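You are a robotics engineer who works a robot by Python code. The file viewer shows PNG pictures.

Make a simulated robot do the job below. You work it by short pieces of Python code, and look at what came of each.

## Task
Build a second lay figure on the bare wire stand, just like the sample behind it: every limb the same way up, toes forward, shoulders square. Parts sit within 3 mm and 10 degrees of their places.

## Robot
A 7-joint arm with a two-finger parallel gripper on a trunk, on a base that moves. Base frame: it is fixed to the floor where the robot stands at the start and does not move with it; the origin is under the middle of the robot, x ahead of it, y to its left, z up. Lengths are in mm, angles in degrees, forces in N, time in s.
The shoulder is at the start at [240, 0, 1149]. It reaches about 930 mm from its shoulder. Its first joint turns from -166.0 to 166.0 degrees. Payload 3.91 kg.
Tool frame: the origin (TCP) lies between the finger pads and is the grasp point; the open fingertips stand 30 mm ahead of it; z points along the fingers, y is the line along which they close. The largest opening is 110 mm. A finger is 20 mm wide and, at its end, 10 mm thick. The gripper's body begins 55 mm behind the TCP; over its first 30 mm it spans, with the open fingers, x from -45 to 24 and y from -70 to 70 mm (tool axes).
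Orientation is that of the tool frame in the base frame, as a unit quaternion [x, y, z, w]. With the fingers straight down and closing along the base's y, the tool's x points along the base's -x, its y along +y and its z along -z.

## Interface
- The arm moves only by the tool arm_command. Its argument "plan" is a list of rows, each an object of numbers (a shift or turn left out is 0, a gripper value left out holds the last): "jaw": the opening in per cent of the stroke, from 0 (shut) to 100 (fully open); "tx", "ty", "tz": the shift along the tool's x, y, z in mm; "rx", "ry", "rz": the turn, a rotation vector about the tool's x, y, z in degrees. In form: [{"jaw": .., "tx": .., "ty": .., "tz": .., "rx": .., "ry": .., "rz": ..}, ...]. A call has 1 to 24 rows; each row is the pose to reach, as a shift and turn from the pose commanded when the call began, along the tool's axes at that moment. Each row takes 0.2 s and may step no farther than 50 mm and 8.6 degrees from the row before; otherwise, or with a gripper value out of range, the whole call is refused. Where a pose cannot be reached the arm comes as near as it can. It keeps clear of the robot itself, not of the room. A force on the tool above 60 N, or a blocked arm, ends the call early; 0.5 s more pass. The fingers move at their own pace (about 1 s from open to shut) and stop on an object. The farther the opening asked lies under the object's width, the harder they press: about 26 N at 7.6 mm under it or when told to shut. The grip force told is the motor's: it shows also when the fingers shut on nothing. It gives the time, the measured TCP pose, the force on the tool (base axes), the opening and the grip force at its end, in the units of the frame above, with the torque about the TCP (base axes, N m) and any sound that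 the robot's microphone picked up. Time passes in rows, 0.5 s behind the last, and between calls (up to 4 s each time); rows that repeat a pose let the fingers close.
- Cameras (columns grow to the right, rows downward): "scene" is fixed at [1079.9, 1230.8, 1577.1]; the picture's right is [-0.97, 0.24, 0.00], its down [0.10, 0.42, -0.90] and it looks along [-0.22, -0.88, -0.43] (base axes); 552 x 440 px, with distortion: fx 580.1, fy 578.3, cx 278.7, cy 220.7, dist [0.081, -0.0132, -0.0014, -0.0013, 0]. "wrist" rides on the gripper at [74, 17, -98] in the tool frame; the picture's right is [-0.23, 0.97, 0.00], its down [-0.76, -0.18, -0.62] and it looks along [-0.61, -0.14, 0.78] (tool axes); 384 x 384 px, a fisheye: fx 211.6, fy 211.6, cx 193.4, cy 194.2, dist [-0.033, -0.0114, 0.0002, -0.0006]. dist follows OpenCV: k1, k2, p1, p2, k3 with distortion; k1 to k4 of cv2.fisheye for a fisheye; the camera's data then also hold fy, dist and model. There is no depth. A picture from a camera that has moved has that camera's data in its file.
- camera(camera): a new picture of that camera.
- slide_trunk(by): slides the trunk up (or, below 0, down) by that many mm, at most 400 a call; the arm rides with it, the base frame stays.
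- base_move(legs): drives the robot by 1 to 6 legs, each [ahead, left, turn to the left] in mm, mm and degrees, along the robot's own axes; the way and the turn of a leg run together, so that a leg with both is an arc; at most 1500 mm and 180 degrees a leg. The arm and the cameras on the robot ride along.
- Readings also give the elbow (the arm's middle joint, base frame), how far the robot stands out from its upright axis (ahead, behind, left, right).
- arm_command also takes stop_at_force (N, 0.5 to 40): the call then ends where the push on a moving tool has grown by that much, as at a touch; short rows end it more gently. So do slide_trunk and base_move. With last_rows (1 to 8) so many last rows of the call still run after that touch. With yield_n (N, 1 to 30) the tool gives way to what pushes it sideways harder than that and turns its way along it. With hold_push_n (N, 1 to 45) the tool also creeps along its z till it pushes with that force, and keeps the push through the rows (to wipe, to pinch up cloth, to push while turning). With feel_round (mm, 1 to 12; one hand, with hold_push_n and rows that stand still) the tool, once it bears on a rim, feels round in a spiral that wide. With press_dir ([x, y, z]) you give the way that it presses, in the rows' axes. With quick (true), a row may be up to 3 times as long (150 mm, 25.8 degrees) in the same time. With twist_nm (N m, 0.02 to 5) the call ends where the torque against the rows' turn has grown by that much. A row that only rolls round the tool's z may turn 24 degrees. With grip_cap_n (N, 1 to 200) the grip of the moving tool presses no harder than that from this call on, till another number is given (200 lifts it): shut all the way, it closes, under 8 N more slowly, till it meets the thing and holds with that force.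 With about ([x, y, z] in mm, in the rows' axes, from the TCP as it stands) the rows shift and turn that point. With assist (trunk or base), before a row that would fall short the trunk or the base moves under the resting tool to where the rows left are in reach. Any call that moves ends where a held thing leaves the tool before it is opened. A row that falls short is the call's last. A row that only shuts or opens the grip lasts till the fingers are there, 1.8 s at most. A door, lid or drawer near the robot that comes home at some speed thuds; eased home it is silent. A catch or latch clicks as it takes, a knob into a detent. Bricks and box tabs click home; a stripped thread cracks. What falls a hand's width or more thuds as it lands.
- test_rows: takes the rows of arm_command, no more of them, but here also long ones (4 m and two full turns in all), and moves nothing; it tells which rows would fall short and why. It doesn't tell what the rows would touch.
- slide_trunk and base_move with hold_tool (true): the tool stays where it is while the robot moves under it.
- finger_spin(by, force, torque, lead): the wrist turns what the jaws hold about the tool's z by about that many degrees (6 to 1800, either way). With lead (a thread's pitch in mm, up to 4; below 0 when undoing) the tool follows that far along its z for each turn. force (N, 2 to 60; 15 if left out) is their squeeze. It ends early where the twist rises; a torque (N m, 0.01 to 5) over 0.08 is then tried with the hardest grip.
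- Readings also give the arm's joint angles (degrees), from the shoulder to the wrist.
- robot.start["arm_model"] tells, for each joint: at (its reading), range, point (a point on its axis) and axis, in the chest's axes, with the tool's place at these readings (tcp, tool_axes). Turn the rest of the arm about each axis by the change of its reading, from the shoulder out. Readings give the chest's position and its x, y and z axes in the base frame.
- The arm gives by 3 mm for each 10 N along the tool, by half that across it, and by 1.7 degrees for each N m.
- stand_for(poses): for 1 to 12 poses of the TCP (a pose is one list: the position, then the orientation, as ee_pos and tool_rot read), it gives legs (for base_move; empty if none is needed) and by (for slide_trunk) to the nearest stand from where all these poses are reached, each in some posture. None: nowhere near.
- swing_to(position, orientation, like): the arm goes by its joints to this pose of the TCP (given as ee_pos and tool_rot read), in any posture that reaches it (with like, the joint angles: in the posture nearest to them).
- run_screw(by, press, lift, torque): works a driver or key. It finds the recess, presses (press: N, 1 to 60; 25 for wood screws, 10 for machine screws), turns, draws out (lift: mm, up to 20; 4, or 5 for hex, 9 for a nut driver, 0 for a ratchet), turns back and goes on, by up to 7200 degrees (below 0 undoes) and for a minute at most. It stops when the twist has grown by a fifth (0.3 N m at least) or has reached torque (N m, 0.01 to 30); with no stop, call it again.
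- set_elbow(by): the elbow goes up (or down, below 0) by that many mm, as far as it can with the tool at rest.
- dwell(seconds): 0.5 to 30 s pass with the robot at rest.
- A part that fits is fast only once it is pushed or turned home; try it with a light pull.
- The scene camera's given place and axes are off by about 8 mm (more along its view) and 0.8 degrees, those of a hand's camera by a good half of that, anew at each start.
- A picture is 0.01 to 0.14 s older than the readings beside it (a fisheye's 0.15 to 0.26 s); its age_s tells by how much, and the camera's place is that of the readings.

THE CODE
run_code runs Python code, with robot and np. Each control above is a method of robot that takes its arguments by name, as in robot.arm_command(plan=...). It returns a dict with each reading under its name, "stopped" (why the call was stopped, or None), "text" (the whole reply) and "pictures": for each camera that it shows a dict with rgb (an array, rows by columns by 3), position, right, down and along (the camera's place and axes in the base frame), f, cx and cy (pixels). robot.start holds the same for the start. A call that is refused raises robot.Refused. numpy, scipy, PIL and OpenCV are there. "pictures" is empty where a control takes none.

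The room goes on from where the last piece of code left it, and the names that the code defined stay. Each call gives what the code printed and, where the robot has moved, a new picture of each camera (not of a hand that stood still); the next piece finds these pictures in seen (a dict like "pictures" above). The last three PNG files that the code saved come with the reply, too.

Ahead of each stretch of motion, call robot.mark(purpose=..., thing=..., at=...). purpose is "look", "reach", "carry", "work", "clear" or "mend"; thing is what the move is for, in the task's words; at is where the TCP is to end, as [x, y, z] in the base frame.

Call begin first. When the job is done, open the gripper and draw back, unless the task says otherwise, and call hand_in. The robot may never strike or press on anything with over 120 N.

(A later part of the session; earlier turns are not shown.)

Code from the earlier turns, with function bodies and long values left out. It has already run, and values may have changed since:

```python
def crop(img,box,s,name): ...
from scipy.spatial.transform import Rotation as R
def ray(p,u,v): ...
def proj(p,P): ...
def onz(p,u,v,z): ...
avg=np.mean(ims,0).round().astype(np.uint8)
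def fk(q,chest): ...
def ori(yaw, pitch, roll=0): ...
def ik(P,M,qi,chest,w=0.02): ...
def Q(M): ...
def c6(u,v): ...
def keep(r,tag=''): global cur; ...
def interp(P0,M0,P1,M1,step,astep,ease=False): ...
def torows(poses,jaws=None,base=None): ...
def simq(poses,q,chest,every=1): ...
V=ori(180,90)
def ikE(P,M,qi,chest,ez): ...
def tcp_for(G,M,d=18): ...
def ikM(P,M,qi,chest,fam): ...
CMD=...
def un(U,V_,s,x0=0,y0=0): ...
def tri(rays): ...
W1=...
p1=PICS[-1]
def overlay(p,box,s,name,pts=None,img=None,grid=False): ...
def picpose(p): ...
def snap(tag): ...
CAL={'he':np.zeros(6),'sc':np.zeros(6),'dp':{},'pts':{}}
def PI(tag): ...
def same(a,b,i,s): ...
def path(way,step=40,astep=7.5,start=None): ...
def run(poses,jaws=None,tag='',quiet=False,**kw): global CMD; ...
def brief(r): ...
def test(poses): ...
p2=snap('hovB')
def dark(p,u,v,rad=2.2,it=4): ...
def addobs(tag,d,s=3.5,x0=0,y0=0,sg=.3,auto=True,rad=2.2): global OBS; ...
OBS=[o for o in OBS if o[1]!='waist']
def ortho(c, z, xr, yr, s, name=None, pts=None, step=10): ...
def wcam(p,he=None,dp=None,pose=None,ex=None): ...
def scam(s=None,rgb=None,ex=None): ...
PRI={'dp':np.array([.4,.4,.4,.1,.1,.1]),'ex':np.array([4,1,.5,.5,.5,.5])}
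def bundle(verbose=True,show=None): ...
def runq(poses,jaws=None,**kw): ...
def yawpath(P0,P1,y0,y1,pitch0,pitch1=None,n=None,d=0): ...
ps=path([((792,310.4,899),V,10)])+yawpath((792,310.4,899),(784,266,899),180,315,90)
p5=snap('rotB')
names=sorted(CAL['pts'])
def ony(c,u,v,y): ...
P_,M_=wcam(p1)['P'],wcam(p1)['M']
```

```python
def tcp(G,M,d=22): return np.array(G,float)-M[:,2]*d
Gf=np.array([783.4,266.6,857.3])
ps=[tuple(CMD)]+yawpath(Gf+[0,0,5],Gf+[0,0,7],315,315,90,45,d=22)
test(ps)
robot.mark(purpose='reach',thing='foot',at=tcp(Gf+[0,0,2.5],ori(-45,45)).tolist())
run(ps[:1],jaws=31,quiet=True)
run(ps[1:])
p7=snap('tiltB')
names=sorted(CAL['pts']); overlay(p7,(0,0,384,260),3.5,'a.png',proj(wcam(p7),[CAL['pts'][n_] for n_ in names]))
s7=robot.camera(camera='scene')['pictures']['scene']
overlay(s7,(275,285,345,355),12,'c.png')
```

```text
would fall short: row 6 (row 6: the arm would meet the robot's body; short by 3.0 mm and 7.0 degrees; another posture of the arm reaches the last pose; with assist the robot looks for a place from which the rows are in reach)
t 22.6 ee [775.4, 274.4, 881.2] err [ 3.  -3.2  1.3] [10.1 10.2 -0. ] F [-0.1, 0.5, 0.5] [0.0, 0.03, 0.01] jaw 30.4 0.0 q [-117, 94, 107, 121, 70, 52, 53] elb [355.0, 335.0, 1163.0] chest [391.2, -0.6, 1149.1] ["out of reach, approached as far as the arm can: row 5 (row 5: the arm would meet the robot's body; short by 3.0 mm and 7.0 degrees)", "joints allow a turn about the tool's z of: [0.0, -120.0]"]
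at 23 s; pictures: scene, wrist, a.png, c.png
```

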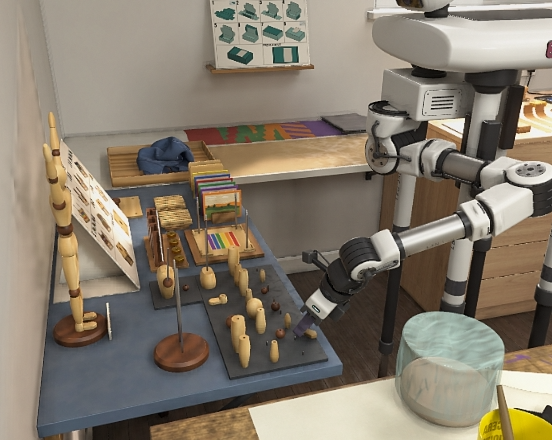

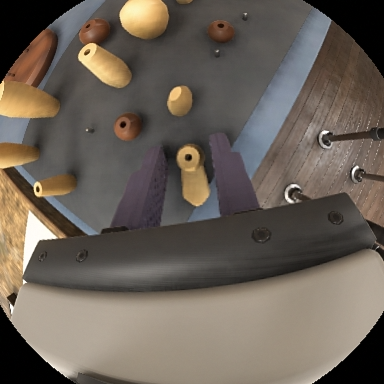

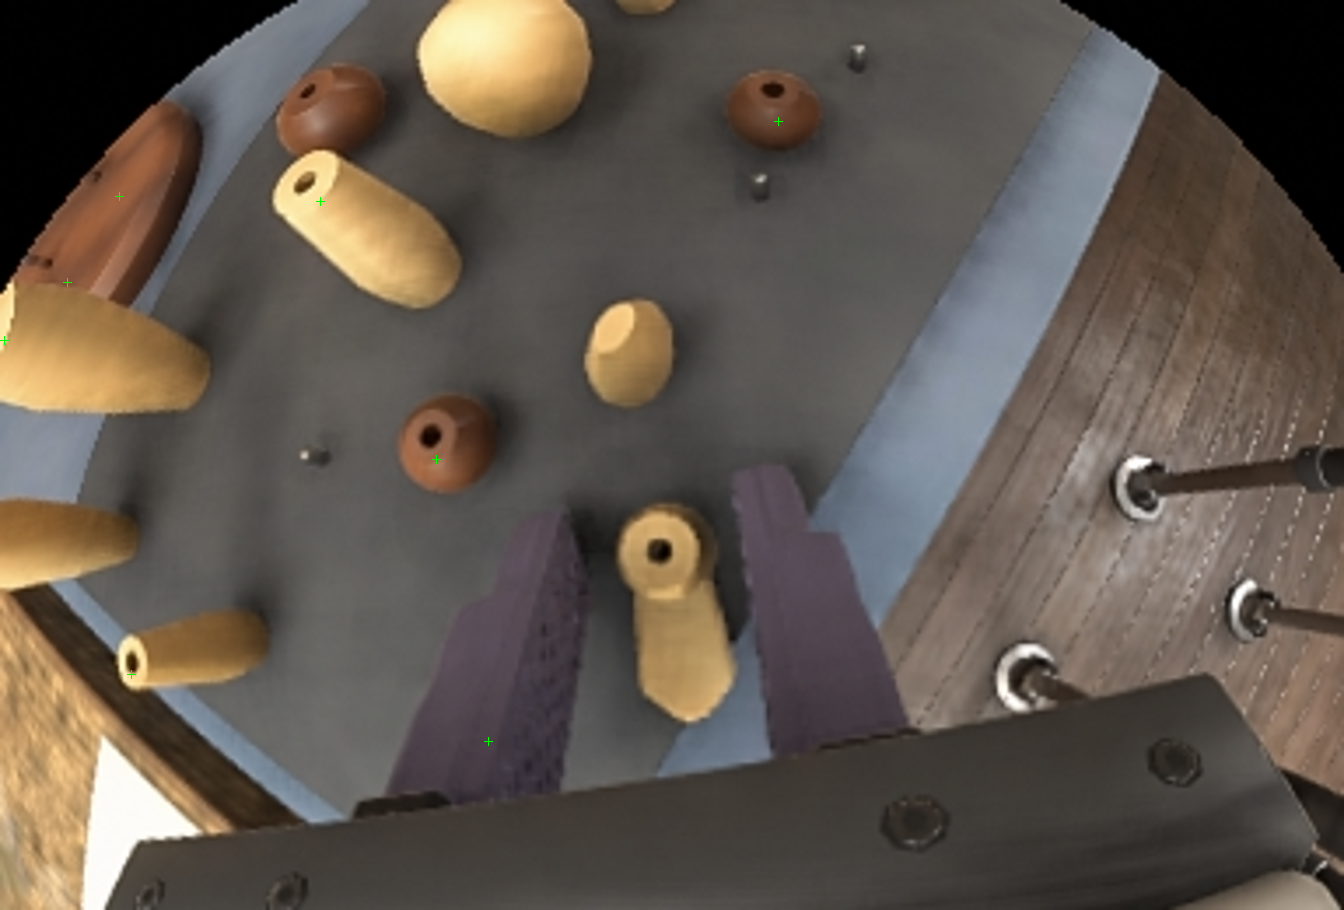

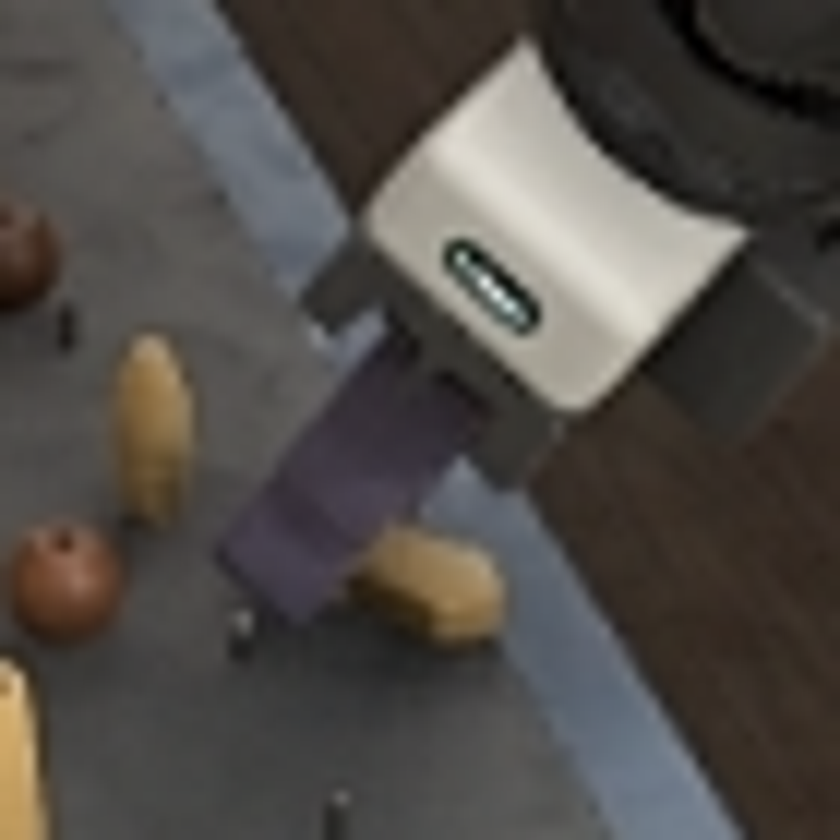

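```python
p7['usecmd']=False; p7.pop('pose',None)
CMD=list(picpose(p7))
print(CMD[0],np.degrees(np.arcsin(-CMD[1][2,2])))
addobs('tiltB',{'uarmB':(304,182),'kneeB':(430,436),'farmB':(131,663),'kneeA':(772,90)},rad=3.2)
addobs('tiltB',{'waist':(308,91),'footB2':(659,551)},rad=3)
addobs('over',{'waist':W1['waist']},rad=1.8)
addobs('tiltB',{'wRb':(100,174),'wLb':(49,262)},auto=False,sg=.7)
addobs('setB',{'footB2':(188,165.5)},s=1,rad=4)
bundle(False,['footB','footB2','footA','matFL','wRb','wLb','waist'])
keys={'footB':((783,267,860),ori(-45,45)),'footA':((790,215,860),ori(0,45)),'footA-45':((790,150,860),ori(-45,45)),'low':((1038,290,872),ori(0,45)),'shinA':((878,92,900),ori(0,45)),'shinB':((924,344,900),ori(0,45)),'kneeA':((820,170,856),ori(0,45)),'kneeB':((835,271,856),ori(0,45)),'thighA':((884,-8,905),ori(0,45)),'handA':((825,45,865),ori(0,45)),'handB':((812,240,865),ori(0,45)),'L-60':((1038,290,1150),ori(-60,45)),'R60':((1038,253,1150),ori(60,45)),'R60low':((1038,253,930),ori(60,45)),'top':((1038,320,1340),ori(0,45)),'chesttop':((1038,271,1270),ori(0,40))}
for bx in (250,190,130):
    print(bx); c_=np.array([140.5+bx,0,1149.4])
    for k,(G,M) in keys.items():
        s=k.ljust(9)
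        for ez in (1150,1270):
            q,e=ikE(tcp(G,M),M,np.array([-90,95,105,115,110,55,0.]),c_,ez); s+=f' | {q.round().astype(int).tolist()} e{e:.0f}'
        print(s)
```

```text
[775.67431429 274.1669326  881.47499814] 59.34907310563597
he [-11.99   1.92   3.26   0.24  -0.09   0.03] [0.5  0.42 0.97 0.16 0.19 0.18] 
sc [ 1.32  6.35  3.54 -0.2   0.49  0.28] ex [29.03  9.63  0.08 -0.15  0.05 -0.08] [0.79 0.2  0.27 0.45 0.46 0.46] cost 55.6
gripB rms 0.07 [-0.26 -0.1  -0.12 -0.    0.   -0.  ] []
hovB rms 0.2 [-0.07 -0.56  0.11 -0.2  -0.03  0.02] []
over rms 0.21 [-0.33  0.58 -0.25  0.11  0.07  0.05] []
preB rms 0.26 [ 0.03  0.34 -0.22  0.03 -0.    0.02] []
rotB rms 0.31 [ 0.34 -0.29 -0.49  0.01  0.04 -0.12] []
setB rms 0.2 [ 0.32 -0.45  0.7  -0.04 -0.03  0.05] []
tiltB rms 0.18 [-0.03  0.52  0.39  0.04 -0.03 -0.03] []
S rms 0.27 [0. 0. 0. 0. 0. 0.] []
footB [793.6 310.7 863.9] [0.4 0.3 1. ]
footB2 [782.9 266.2 864.6] [0.3 0.4 1. ]
footA [928.3 109.6 863.8] [0.8 0.8 1.1]
matFL [758.2 360.7 845.2] [0.6 0.6 1.7]
wRb [1038.2  252.   857.2] [1.6 1.1 1.4]
wLb [1037.3  288.6  857.3] [1.6 1.1 1.4]
waist [924.  212.9 872.3] [0.9 0.5 1.3]
250
footB     | [-120, 92, 112, 116, 51, 47, 74] e0 | [-108, 113, 130, 116, 11, 34, 107] e0
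footA     | [-126, 93, 119, 145, 143, 32, -42] e0 | [-117, 107, 126, 144, 164, 24, -72] e1
footA-45  | [-119, 92, 115, 134, 70, 34, 51] e0 | [-106, 113, 128, 134, 24, 16, 90] e0
low       | [-87, 92, 109, 104, 118, 30, -34] e0 | [-75, 113, 131, 104, 145, 10, -83] e0
shinA     | [-95, 92, 110, 147, 148, 55, -71] e10 | [-85, 112, 119, 147, 158, 45, -97] e10
shinB     | [-108, 92, 105, 115, 105, 32, -14] e0 | [-99, 112, 121, 115, 106, 10, -31] e0
kneeA     | [-114, 93, 122, 147, 157, 39, -61] e0 | [-108, 103, 125, 147, 164, 35, -77] e3
kneeB     | [-119, 93, 115, 133, 130, 28, -33] e0 | [-108, 110, 126, 133, 164, 16, -79] e1
thighA    | [-70, 92, 108, 147, 147, 74, -89] e21 | [-61, 112, 117, 147, 148, 62, -109] e21
handA     | [-89, 93, 122, 147, 156, 50, -79] e49 | [-78, 108, 128, 147, 164, 45, -102] e49
handB     | [-123, 93, 116, 140, 136, 31, -37] e0 | [-113, 110, 125, 140, 164, 20, -77] e1
L-60      | [-68, 87, 55, 62, 68, 99, 58] e0 | [-74, 110, 96, 62, 26, 81, 75] e0
R60       | [-62, 89, 65, 102, 136, 115, -79] e0 | [-68, 109, 81, 102, 115, 98, -91] e0
R60low    | [-67, 91, 99, 107, 136, 91, -104] e0 | [-60, 112, 118, 107, 121, 73, -118] e0
top       | [-49, 88, 12, 76, 133, 115, 5] e0 | [-76, 106, 53, 75, 86, 84, -6] e0
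chesttop  | [-72, 86, 43, 96, 107, 90, -16] e0 | [-87, 107, 65, 96, 83, 64, -18] e0
190
footB     | [-111, 92, 111, 111, 50, 44, 71] e0 | [-98, 113, 131, 111, 4, 32, 107] e0
footA     | [-113, 93, 117, 139, 145, 35, -51] e0 | [-104, 108, 125, 139, 164, 27, -82] e1
footA-45  | [-108, 92, 113, 127, 70, 32, 46] e0 | [-95, 113, 128, 127, 15, 14, 92] e0
low       | [-78, 92, 109, 93, 112, 29, -31] e0 | [-63, 114, 137, 93, 136, 5, -82] e0
shinA     | [-86, 92, 108, 140, 147, 56, -73] e0 | [-77, 112, 118, 140, 155, 45, -99] e0
shinB     | [-98, 91, 104, 107, 104, 32, -16] e0 | [-89, 113, 124, 107, 100, 9, -30] e0
kneeA     | [-103, 93, 118, 140, 153, 41, -66] e0 | [-95, 106, 124, 140, 164, 36, -87] e2
kneeB     | [-108, 92, 114, 126, 132, 29, -40] e0 | [-97, 111, 127, 126, 164, 17, -87] e0
thighA    | [-68, 92, 108, 141, 149, 71, -88] e0 | [-59, 112, 117, 141, 150, 59, -109] e0
handA     | [-81, 93, 119, 147, 161, 63, -89] e3 | [-71, 108, 126, 147, 164, 57, -108] e5
handB     | [-111, 92, 114, 134, 137, 33, -45] e0 | [-101, 111, 125, 133, 164, 22, -86] e0
L-60      | [-49, 85, 28, 41, 98, 110, 65] e0 | [-59, 111, 110, 41, 17, 86, 81] e0
R60       | [-53, 88, 63, 89, 143, 112, -73] e0 | [-59, 109, 85, 89, 116, 94, -88] e0
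R60low    | [-59, 91, 99, 94, 134, 87, -100] e0 | [-50, 113, 123, 94, 115, 68, -114] e0
top       | [-36, 91, 0, 63, 154, 112, 16] e1 | [-65, 106, 53, 62, 93, 85, -2] e0
chesttop  | [-62, 86, 40, 85, 114, 90, -11] e0 | [-77, 107, 68, 85, 86, 64, -16] e0
130
footB     | [-101, 92, 111, 104, 48, 42, 70] e0 | [-87, 113, 134, 104, -4, 32, 108] e0
footA     | [-103, 92, 114, 131, 143, 36, -55] e0 | [-92, 110, 126, 131, 164, 26, -91] e1
footA-45  | [-98, 92, 112, 119, 68, 31, 44] e0 | [-85, 113, 129, 119, 6, 15, 95] e0
low       | [-68, 92, 110, 80, 102, 27, -24] e0 | [-51, 113, 147, 80, -15, 2, 60] e0
shinA     | [-78, 92, 106, 130, 143, 54, -71] e0 | [-70, 112, 119, 130, 149, 41, -96] e0
shinB     | [-89, 91, 104, 97, 101, 31, -15] e0 | [-78, 113, 128, 97, 82, 8, -18] e0
kneeA     | [-93, 92, 115, 131, 149, 41, -67] e0 | [-83, 110, 126, 131, 164, 33, -97] e1
kneeB     | [-98, 92, 113, 119, 130, 30, -43] e0 | [-86, 112, 129, 119, 164, 16, -94] e0
thighA    | [-63, 92, 105, 131, 145, 66, -84] e0 | [-55, 112, 117, 131, 146, 53, -105] e0
handA     | [-75, 92, 115, 138, 156, 60, -87] e0 | [-62, 113, 127, 138, 162, 51, -114] e0
handB     | [-101, 92, 112, 126, 136, 34, -49] e0 | [-89, 113, 127, 126, 164, 21, -94] e0
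L-60      | [-36, 95, 0, 15, 132, 105, 80] e14 | [-40, 108, 147, 13, -14, 93, 87] e14
R60       | [-43, 87, 60, 73, 150, 107, -67] e0 | [-49, 110, 91, 73, 116, 90, -83] e0
R60low    | [-50, 91, 100, 79, 132, 82, -96] e0 | [-38, 113, 134, 79, 105, 60, -109] e0
top       | [-32, 98, 0, 45, 157, 101, 19] e2 | [-50, 105, 44, 44, 109, 88, 7] e0
chesttop  | [-50, 85, 33, 72, 125, 91, -3] e0 | [-67, 108, 71, 72, 87, 64, -11] e0
at 23 s; pictures: none, as the robot has not moved
```

```python
robot.mark(purpose='reach',thing='foot',at=CMD[0].tolist())
r=keep(robot.base_move(legs=[[-80,0,0]],hold_tool=True),'back'); print(r['text'])
p8=snap('backB'); p8['usecmd']=False
CMD=list(picpose(p8)); print(CMD[0])
names=sorted(CAL['pts']); overlay(p8,(0,0,384,260),3.5,'a.png',proj(wcam(p8),[CAL['pts'][n_] for n_ in names]))
def ok(poses):
    t=robot.test_rows(plan=torows(poses if len(poses)<=24 else [poses[int(round(i))] for i in np.linspace(0,len(poses)-1,24)]))['text']
    if not t.startswith('every row is in reach'): print('TEST:',t); return False
    return True
G=np.array([782.9,266.2,862])
print(ok(path([(tcp(G,ori(-45,45)),ori(-45,45))],astep=5)))
```

```text
clock: 24.9
ee_pos: [775.3, 275.5, 883.3]
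tool_rot: [0.891, -0.369, 0.243, 0.101]
wrist_force: [-0.2, 0.9, 0.2]
moment: [-0.01, 0.02, 0.01]
grip_width: 30.4
finger_force: 0.1
joint angles: [-104.4, 92.8, 105.3, 111.5, 69.7, 52.2, 48.6]
elbow: [356.0, 358.6, 1156.8]
trunk travel left (down, up): [-663.0, 20.0]
robot x, y, heading: [171.3, -1.3, -0.1]
stands out: [640.0, 340.0, 428.0, 340.0]
chest position: [310.4, 0.3, 1148.4]
chest axes: [[1.0, 0.0, 0.0004], [0.0, 1.0, 0.0], [-0.0004, 0.0, 1.0]]
[775.36976167 274.80842854 882.78988228]
True
at 25 s; pictures: scene, wrist, a.png
```

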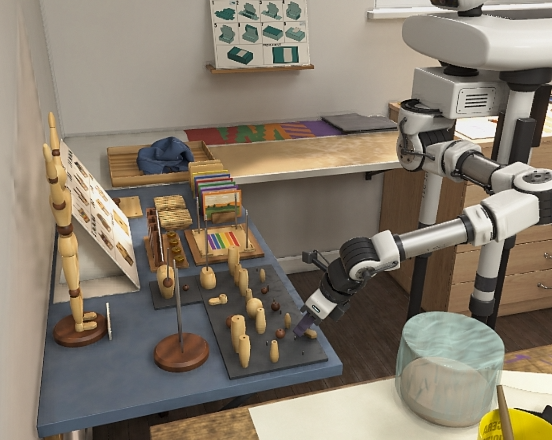

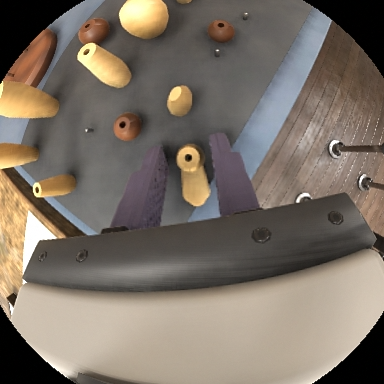

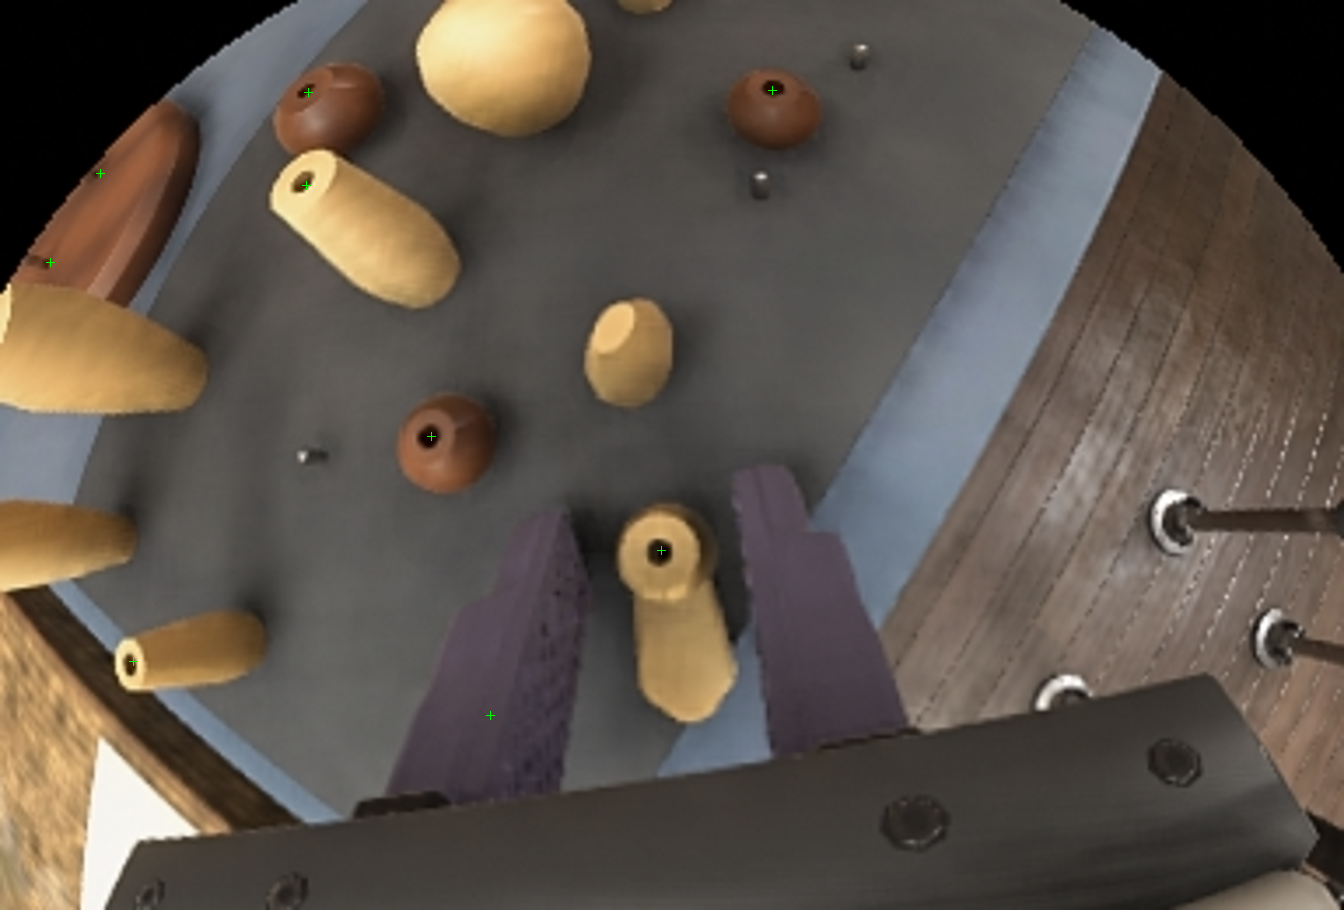

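```python
def sync(p,g=.5):
    global CMD
    u=p.get('usecmd',True); p['usecmd']=False; P,M=picpose(p)
    dP=P-CMD[0]; dR=R.from_matrix(M@CMD[1].T).as_rotvec()
    print('sync',dP.round(2),np.degrees(dR).round(2))
    CMD=[CMD[0]+g*dP,R.from_rotvec(g*dR).as_matrix()@CMD[1]]; p['cmd']=(CMD[0].copy(),CMD[1].copy()); p['usecmd']=u; p.pop('pose',None)
Mg=ori(-45,45); G=np.array([782.9,266.2,862])
ps=path([(tcp(G,Mg),Mg)],astep=5)
robot.mark(purpose='reach',thing='foot',at=tcp(G,Mg).tolist())
run(ps)
p9=snap('tilt2'); sync(p9)
names=sorted(CAL['pts']); overlay(p9,(0,0,384,260),3.5,'a.png',proj(wcam(p9),[CAL['pts'][n_] for n_ in names]))
s9=robot.camera(camera='scene')['pictures']['scene']
overlay(s9,(275,295,345,365),12,'c.png')
```

```text
t 25.9 ee [771.5, 277.6, 876.7] err [-0.4  0.4 -0.9] [-0.  -0.2 -0. ] F [-0.5, -0.4, -0.6] [-0.01, 0.02, 0.02] jaw 30.4 0.0 q [-111, 82, 103, 109, 63, 52, 62] elb [314.0, 344.0, 1088.0] chest [310.9, 0.3, 1148.3] ["joints allow a turn about the tool's z of: [110.0, -200.0]"]
sync [ 0.32 -0.33 -0.26] [ 0.05 -0.22 -0.1 ]
at 26 s; pictures: scene, wrist, a.png, c.png
```

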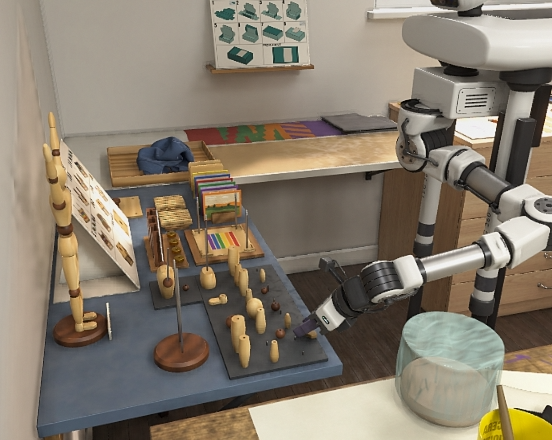

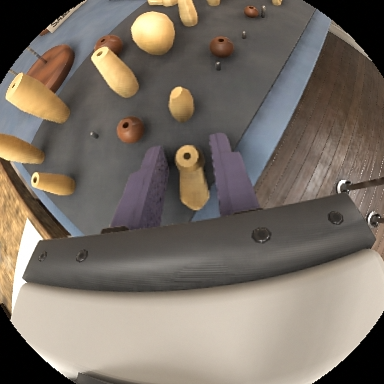

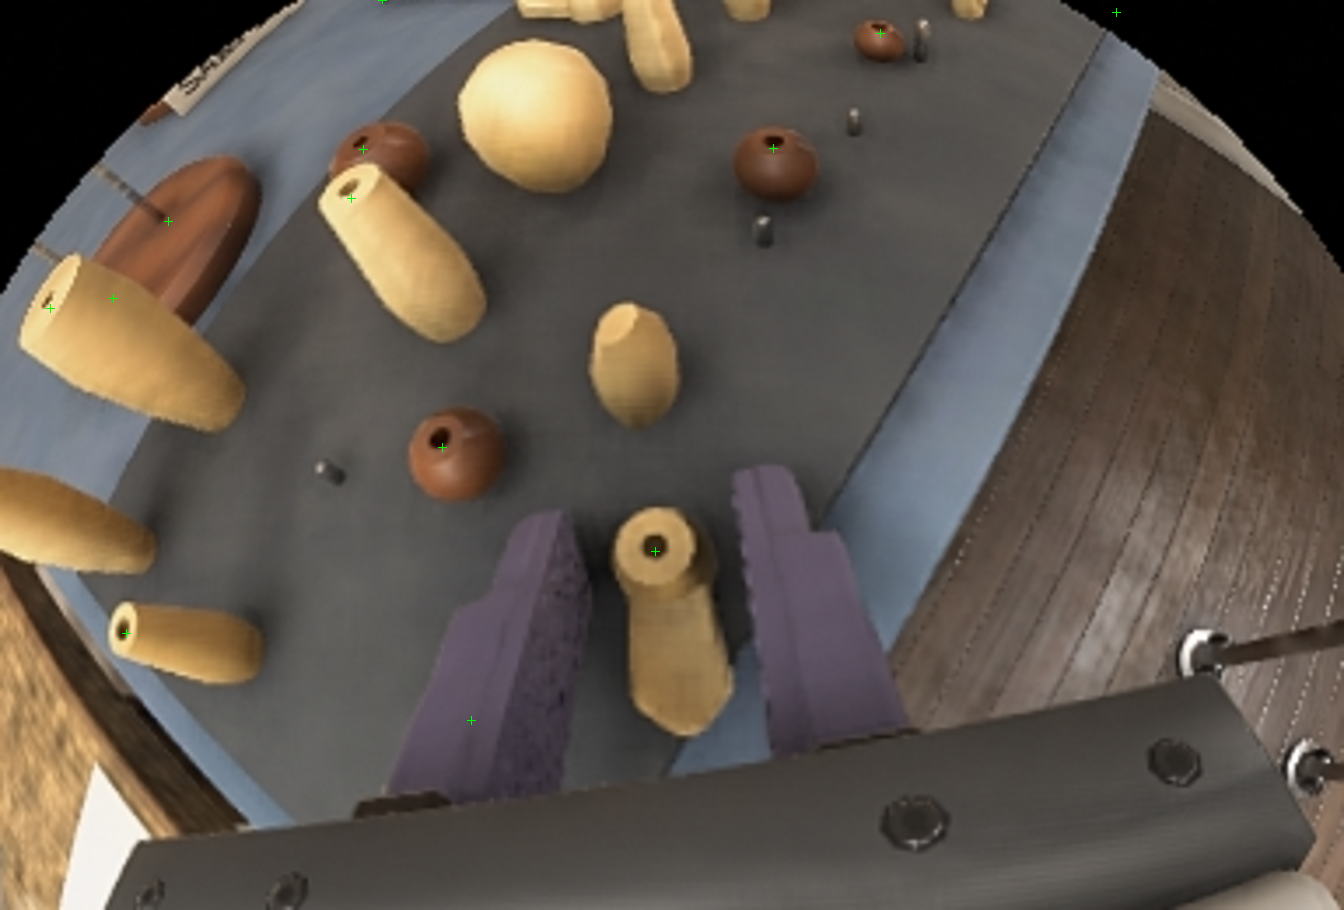

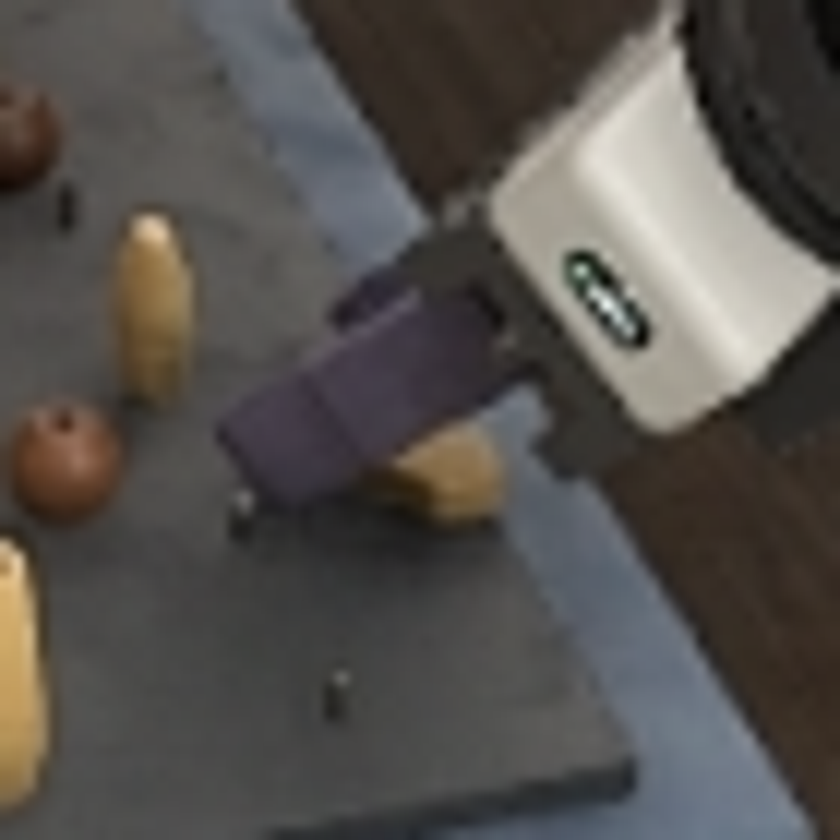

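```python
addobs('tilt2',{'uarmB':(348,189),'kneeB':(440,439),'farmB':(122,630),'kneeA':(774,141),'footB2':(654,546),'thighB':(49,301),'elbA':(881,27)},rad=3)
addobs('tilt2',{'wRb':(166,218)},auto=False,sg=.7)
addobs('backB',{'uarmB':(302,181),'kneeB':(428,436),'farmB':(127,664),'kneeA':(772,88),'footB2':(659,552),'waist':(306,91)},rad=3)
bundle(False,['footB','footB2','footA','matFL','wRb','wLb','waist','kneeB'])
print('paper corner',tri([ray(wcam(p1),*un(1115,366,3.5)),ray(wcam(p2),*un(1058,533,3.5)),ray(scam(),249,406)]))
zt=tri([ray(wcam(p1),*un(1115,366,3.5)),ray(wcam(p2),*un(1058,533,3.5))])[0][2]
B=onz(scam(),447,425,zt); B2=onz(scam(),396,385,zt); print(zt,B,B2,onz(scam(),499,385,zt))
c=(B2+onz(scam(),499,385,zt))/2; print(ony(scam(),453,336,c[1]))
c9=wcam(p9); print('lowest corner',c9['P']+c9['M']@[-10,0,CAL['ex'][0]],'hole in tool',c9['M'].T@(CAL['pts']['footB2']-c9['P']))
```

```text
moved elbA -0.7 -1.2
he [-11.76   1.74   2.6    0.18  -0.14  -0.02] [0.47 0.37 0.8  0.16 0.19 0.17] 
sc [ 0.18  6.45  3.06 -0.26  0.48  0.32] ex [28.25  9.63  0.12 -0.13  0.06 -0.3 ] [0.64 0.2  0.27 0.45 0.45 0.47] cost 71.0
backB rms 0.17 [ 0.34 -0.39 -0.48  0.02  0.04 -0.08] []
gripB rms 0.06 [-0.17 -0.14 -0.07 -0.    0.   -0.  ] []
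hovB rms 0.2 [-0.23 -0.47  0.32 -0.25 -0.01  0.03] []
over rms 0.23 [-0.52  0.64 -0.23  0.13  0.12  0.07] []
preB rms 0.27 [ 0.    0.29 -0.08  0.01 -0.    0.  ] []
rotB rms 0.25 [ 0.28 -0.19 -0.16  0.    0.02 -0.11] []
setB rms 0.31 [ 0.24 -0.4   1.07 -0.05 -0.06  0.09] [('footB2', [0.7, -0.2])]
tilt2 rms 0.16 [ 0.02  0.43 -1.09  0.09  0.07 -0.  ] []
tiltB rms 0.17 [ 0.    0.3   1.07  0.02 -0.07 -0.02] []
S rms 0.29 [0. 0. 0. 0. 0. 0.] []
footB [793.6 310.6 865. ] [0.4 0.3 0.9]
footB2 [782.7 266.3 865.3] [0.3 0.3 0.7]
footA [928.4 110.  864.9] [0.8 0.8 0.9]
matFL [758.2 360.5 846.4] [0.6 0.6 1.6]
wRb [1037.8  252.4  858.2] [1.6 0.9 1.3]
wLb [1037.   289.   858.2] [1.6 1.  1.3]
waist [923.9 213.1 873.4] [0.9 0.5 1.1]
kneeB [834.  271.8 865.4] [0.3 0.3 0.7]
paper corner (array([931.68159812, 429.41042318, 824.34321328]), [1.6, 1.0, 0.6])
816.3067073709258 [597.91938319 545.38380745 816.30670737] [642.04504866 430.04472195 816.30670737] [448.66912263 472.83458202 816.30670737]
[549.40224339 451.43965198 931.54172267]
lowest corner [781.32479577 268.27581811 849.19468921] hole in tool [ 3.03465325  0.36941055 18.49690754]
at 26 s; pictures: none, as the robot has not moved
```

```python
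run([tuple(CMD)],jaws=0)
p10=snap('grip2'); 
overlay(p10,(140,110,240,220),8,'a.png')
s0=scam(rgb=avg)
# wire tips in the scene picture, on the uprights over the wire feet
for k,uv in {'wRb':(205,150),'wLb':(217,200)}.items():
    X=ony(s0,*un(*uv,6,140,235),CAL['pts'][k][1]); print(k,X.round(1))
overlay(s0,(160,250,200,300),18,'b.png')
```

```text
t 27.2 ee [771.5, 277.4, 876.9] err [-0.6  0.4 -0.5] [-0.  -0.1  0. ] F [0.1, 0.5, -0.2] [0.03, -0.03, 0.0] jaw 18.9 15.2 q [-111, 82, 103, 109, 63, 52, 62] elb [315.0, 345.0, 1088.0] chest [310.8, 0.3, 1148.3] ['mean force: [-0.09, -0.05, -0.12]', "joints allow a turn about the tool's z of: [110.0, -200.0]"]
wRb [1038.1  252.4 1047.1]
wLb [1037.3  289.  1049.1]
at 27 s; pictures: scene, wrist, a.png, b.png
```

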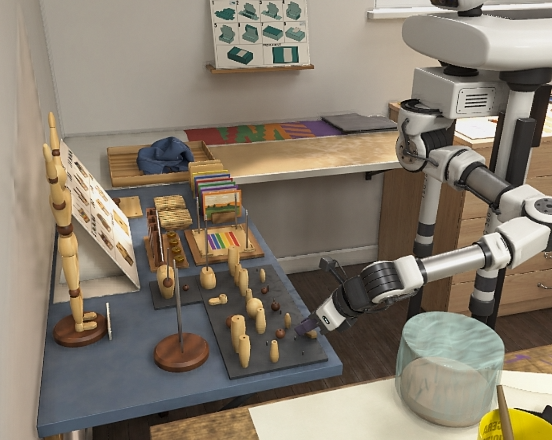

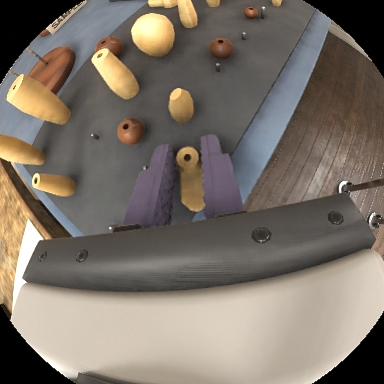

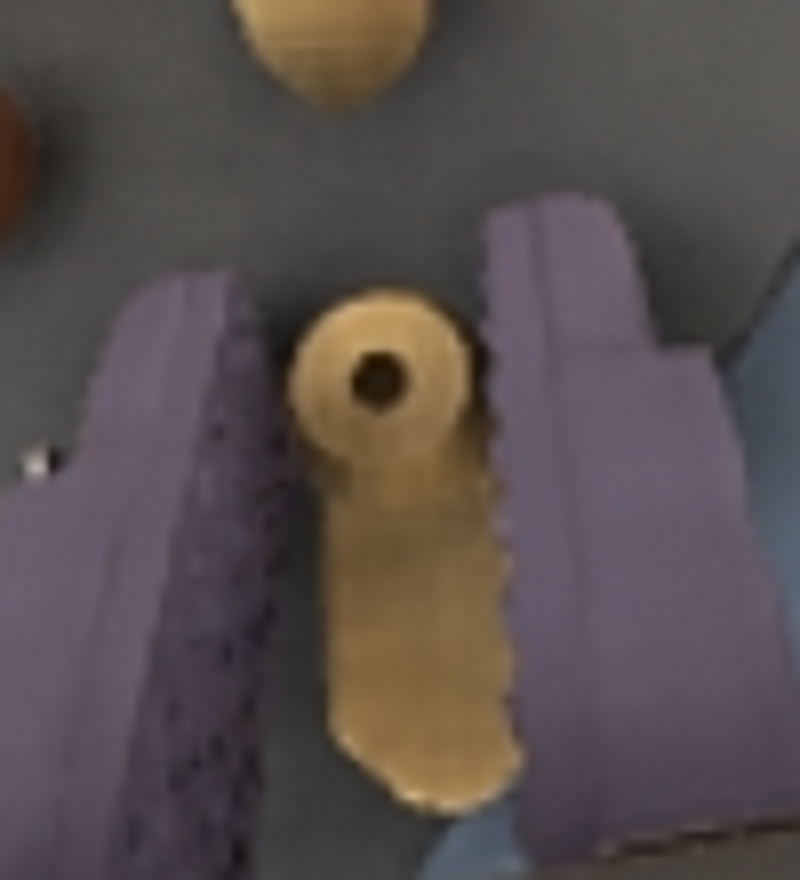

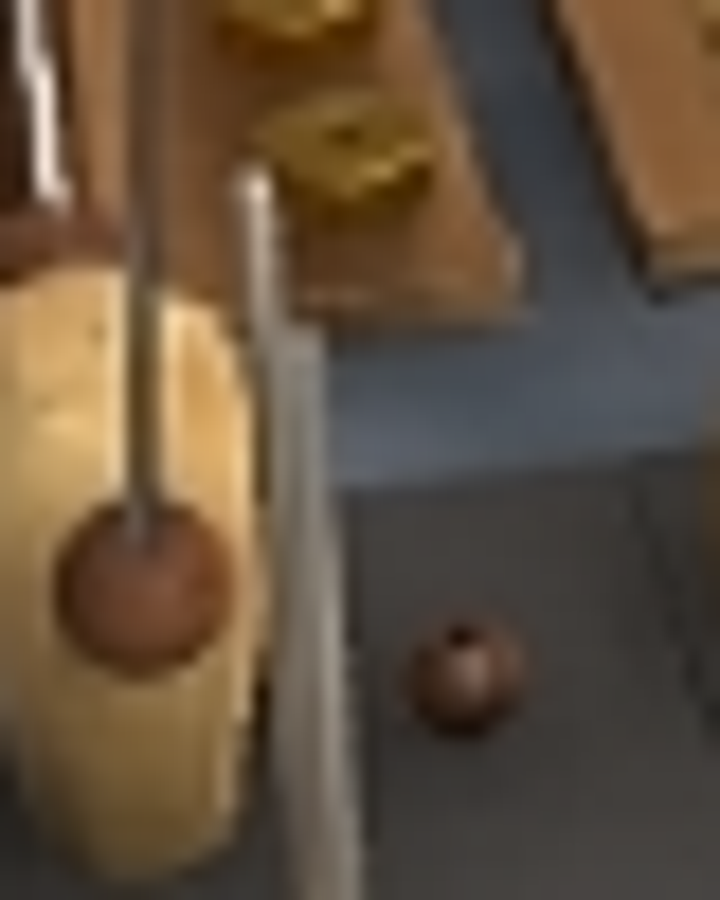

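```python
addobs('grip2',{'tmp':(380,381)},s=8,x0=140,y0=110,rad=4.5); uvh=[o for o in OBS if o[1]=='tmp'][0][2:4]; OBS=[o for o in OBS if o[1]!='tmp']
def inhand(p,uv,ztop,M=None):
    # hole on the top face, in tool axes, from its picture place and its known height when gripped
    c=wcam(p); X=onz(c,*uv,ztop); return c['M'].T@(X-c['P']), c['M'].T@np.array([0,0,1.]), X
def relpose(p,ref):
    # pose of picture p from the still things seen in it
    return None
CAL['dp']['grip2']=np.zeros(6); p10['pose']=(c9['P'],c9['M'])
H,UP,X=inhand(p10,uvh,865.3); print(uvh,H,UP,X)
tip=onz(wcam(p10),*un(450,812,8,140,110),855); print('toe dir',np.degrees(np.arctan2(*(X-tip)[[1,0]])))
G0=CMD[0]+CMD[1][:,2]*22
ps=yawpath(G0,G0+[0,0,60],-45,-45,45,n=2,d=22)+yawpath(G0+[0,0,60],(850,275,1010),-45,-30,45,d=22)+yawpath((850,275,1010),(950,280,1065),-30,-12,45,d=22)
ps2=ps+yawpath((950,280,1065),(1037,289,1075),-12,2,45,d=22)+yawpath((1037,289,1075),(1037,289,874),2,2,45,d=22)
if ok(ps2):
    robot.mark(purpose='carry',thing='foot',at=tcp((1037,289,874),ori(2,45)).tolist())
    run(ps); p11=snap('st1'); sync(p11,.3)
    CAL['pts']['wRt']=np.array([1037.8,252.4,1048]); CAL['pts']['wLt']=np.array([1037,289,1048.])
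    names=sorted(CAL['pts']); overlay(p11,(0,0,384,260),3.5,'a.png',proj(wcam(p11),[CAL['pts'][n_] for n_ in names]))
```

```text
(np.float64(186.80033463135916), np.float64(157.09367771713457)) [ 2.31305472  0.03716043 17.78417349] [ 0.70695367 -0.00304259 -0.70725331] [782.1893776  267.28665269 865.3       ]
toe dir -47.433458032700194
t 30.0 ee [934.8, 284.0, 1079.6] err [ 0.   0.8 -1. ] [ 0.1  0.3 -0.1] F [-0.4, -0.2, -0.6] [0.0, 0.02, -0.01] jaw 18.9 15.5 q [-92, 110, 94, 104, 69, 37, 4] elb [435.0, 339.0, 1268.0] chest [310.3, -0.4, 1148.9] ["joints allow a turn about the tool's z of: [170.0, -20.0]"]
sync [ 0.2  -0.22 -1.14] [ 0.13  0.27 -0.15]
at 30 s; pictures: scene, wrist, a.png
```

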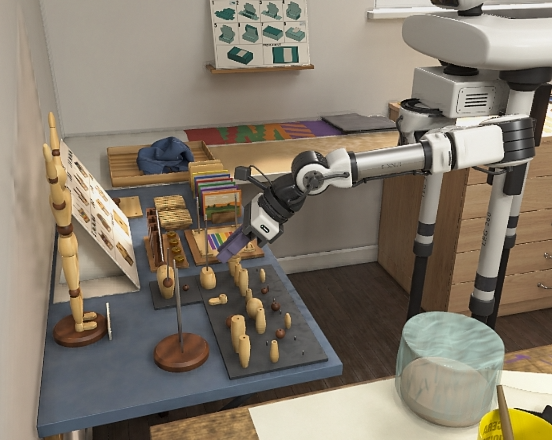

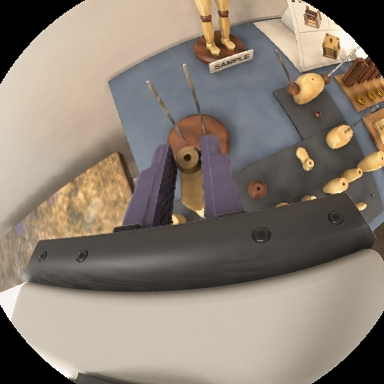

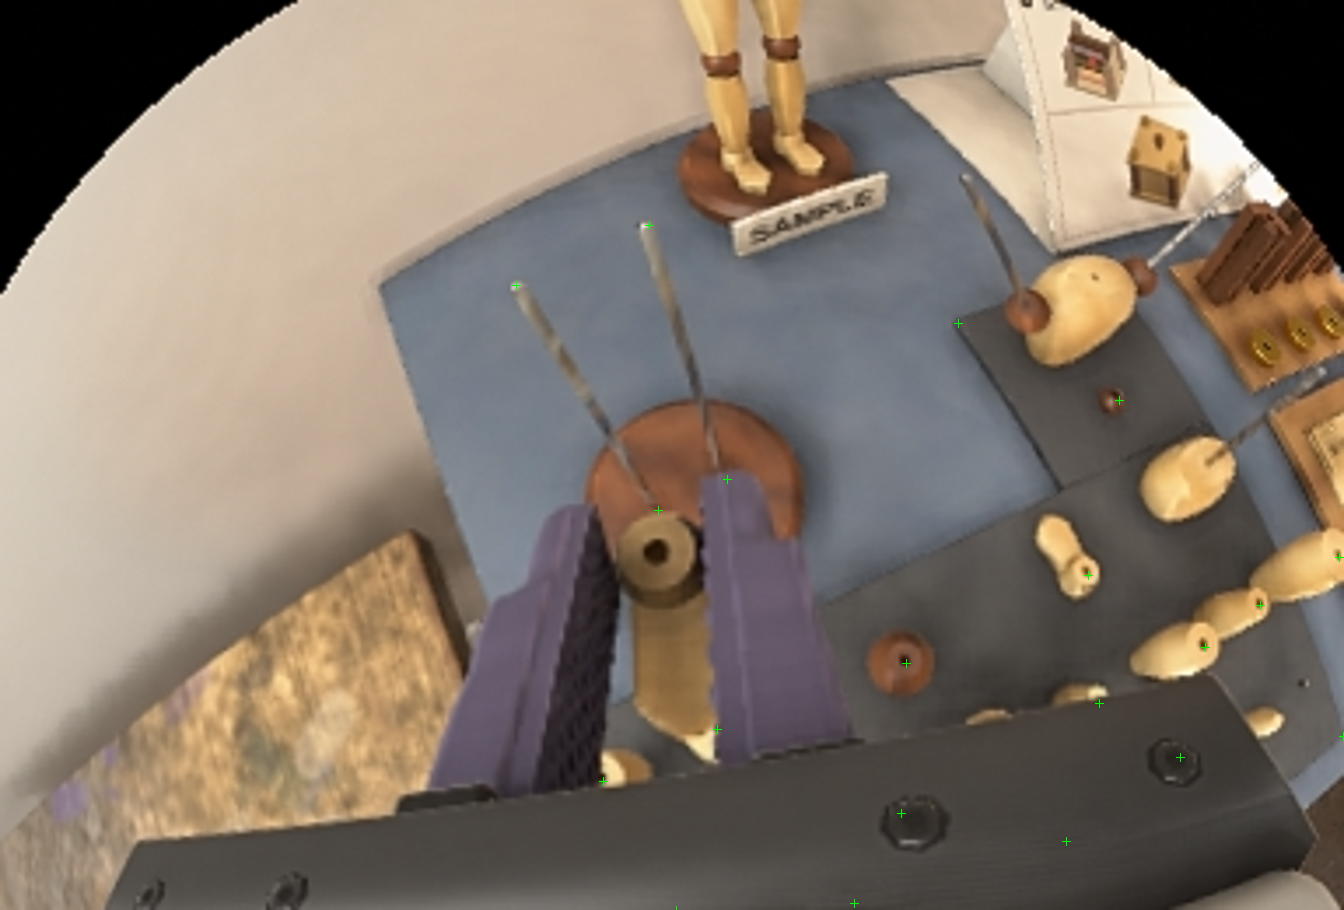

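```python
overlay(p11,(135,55,205,115),14,'a.png')
overlay(p11,(180,0,270,80),11,'b.png')
overlay(p11,(265,35,384,165),8,'c.png')
```

```text
at 30 s; pictures: a.png, b.png, c.png
```

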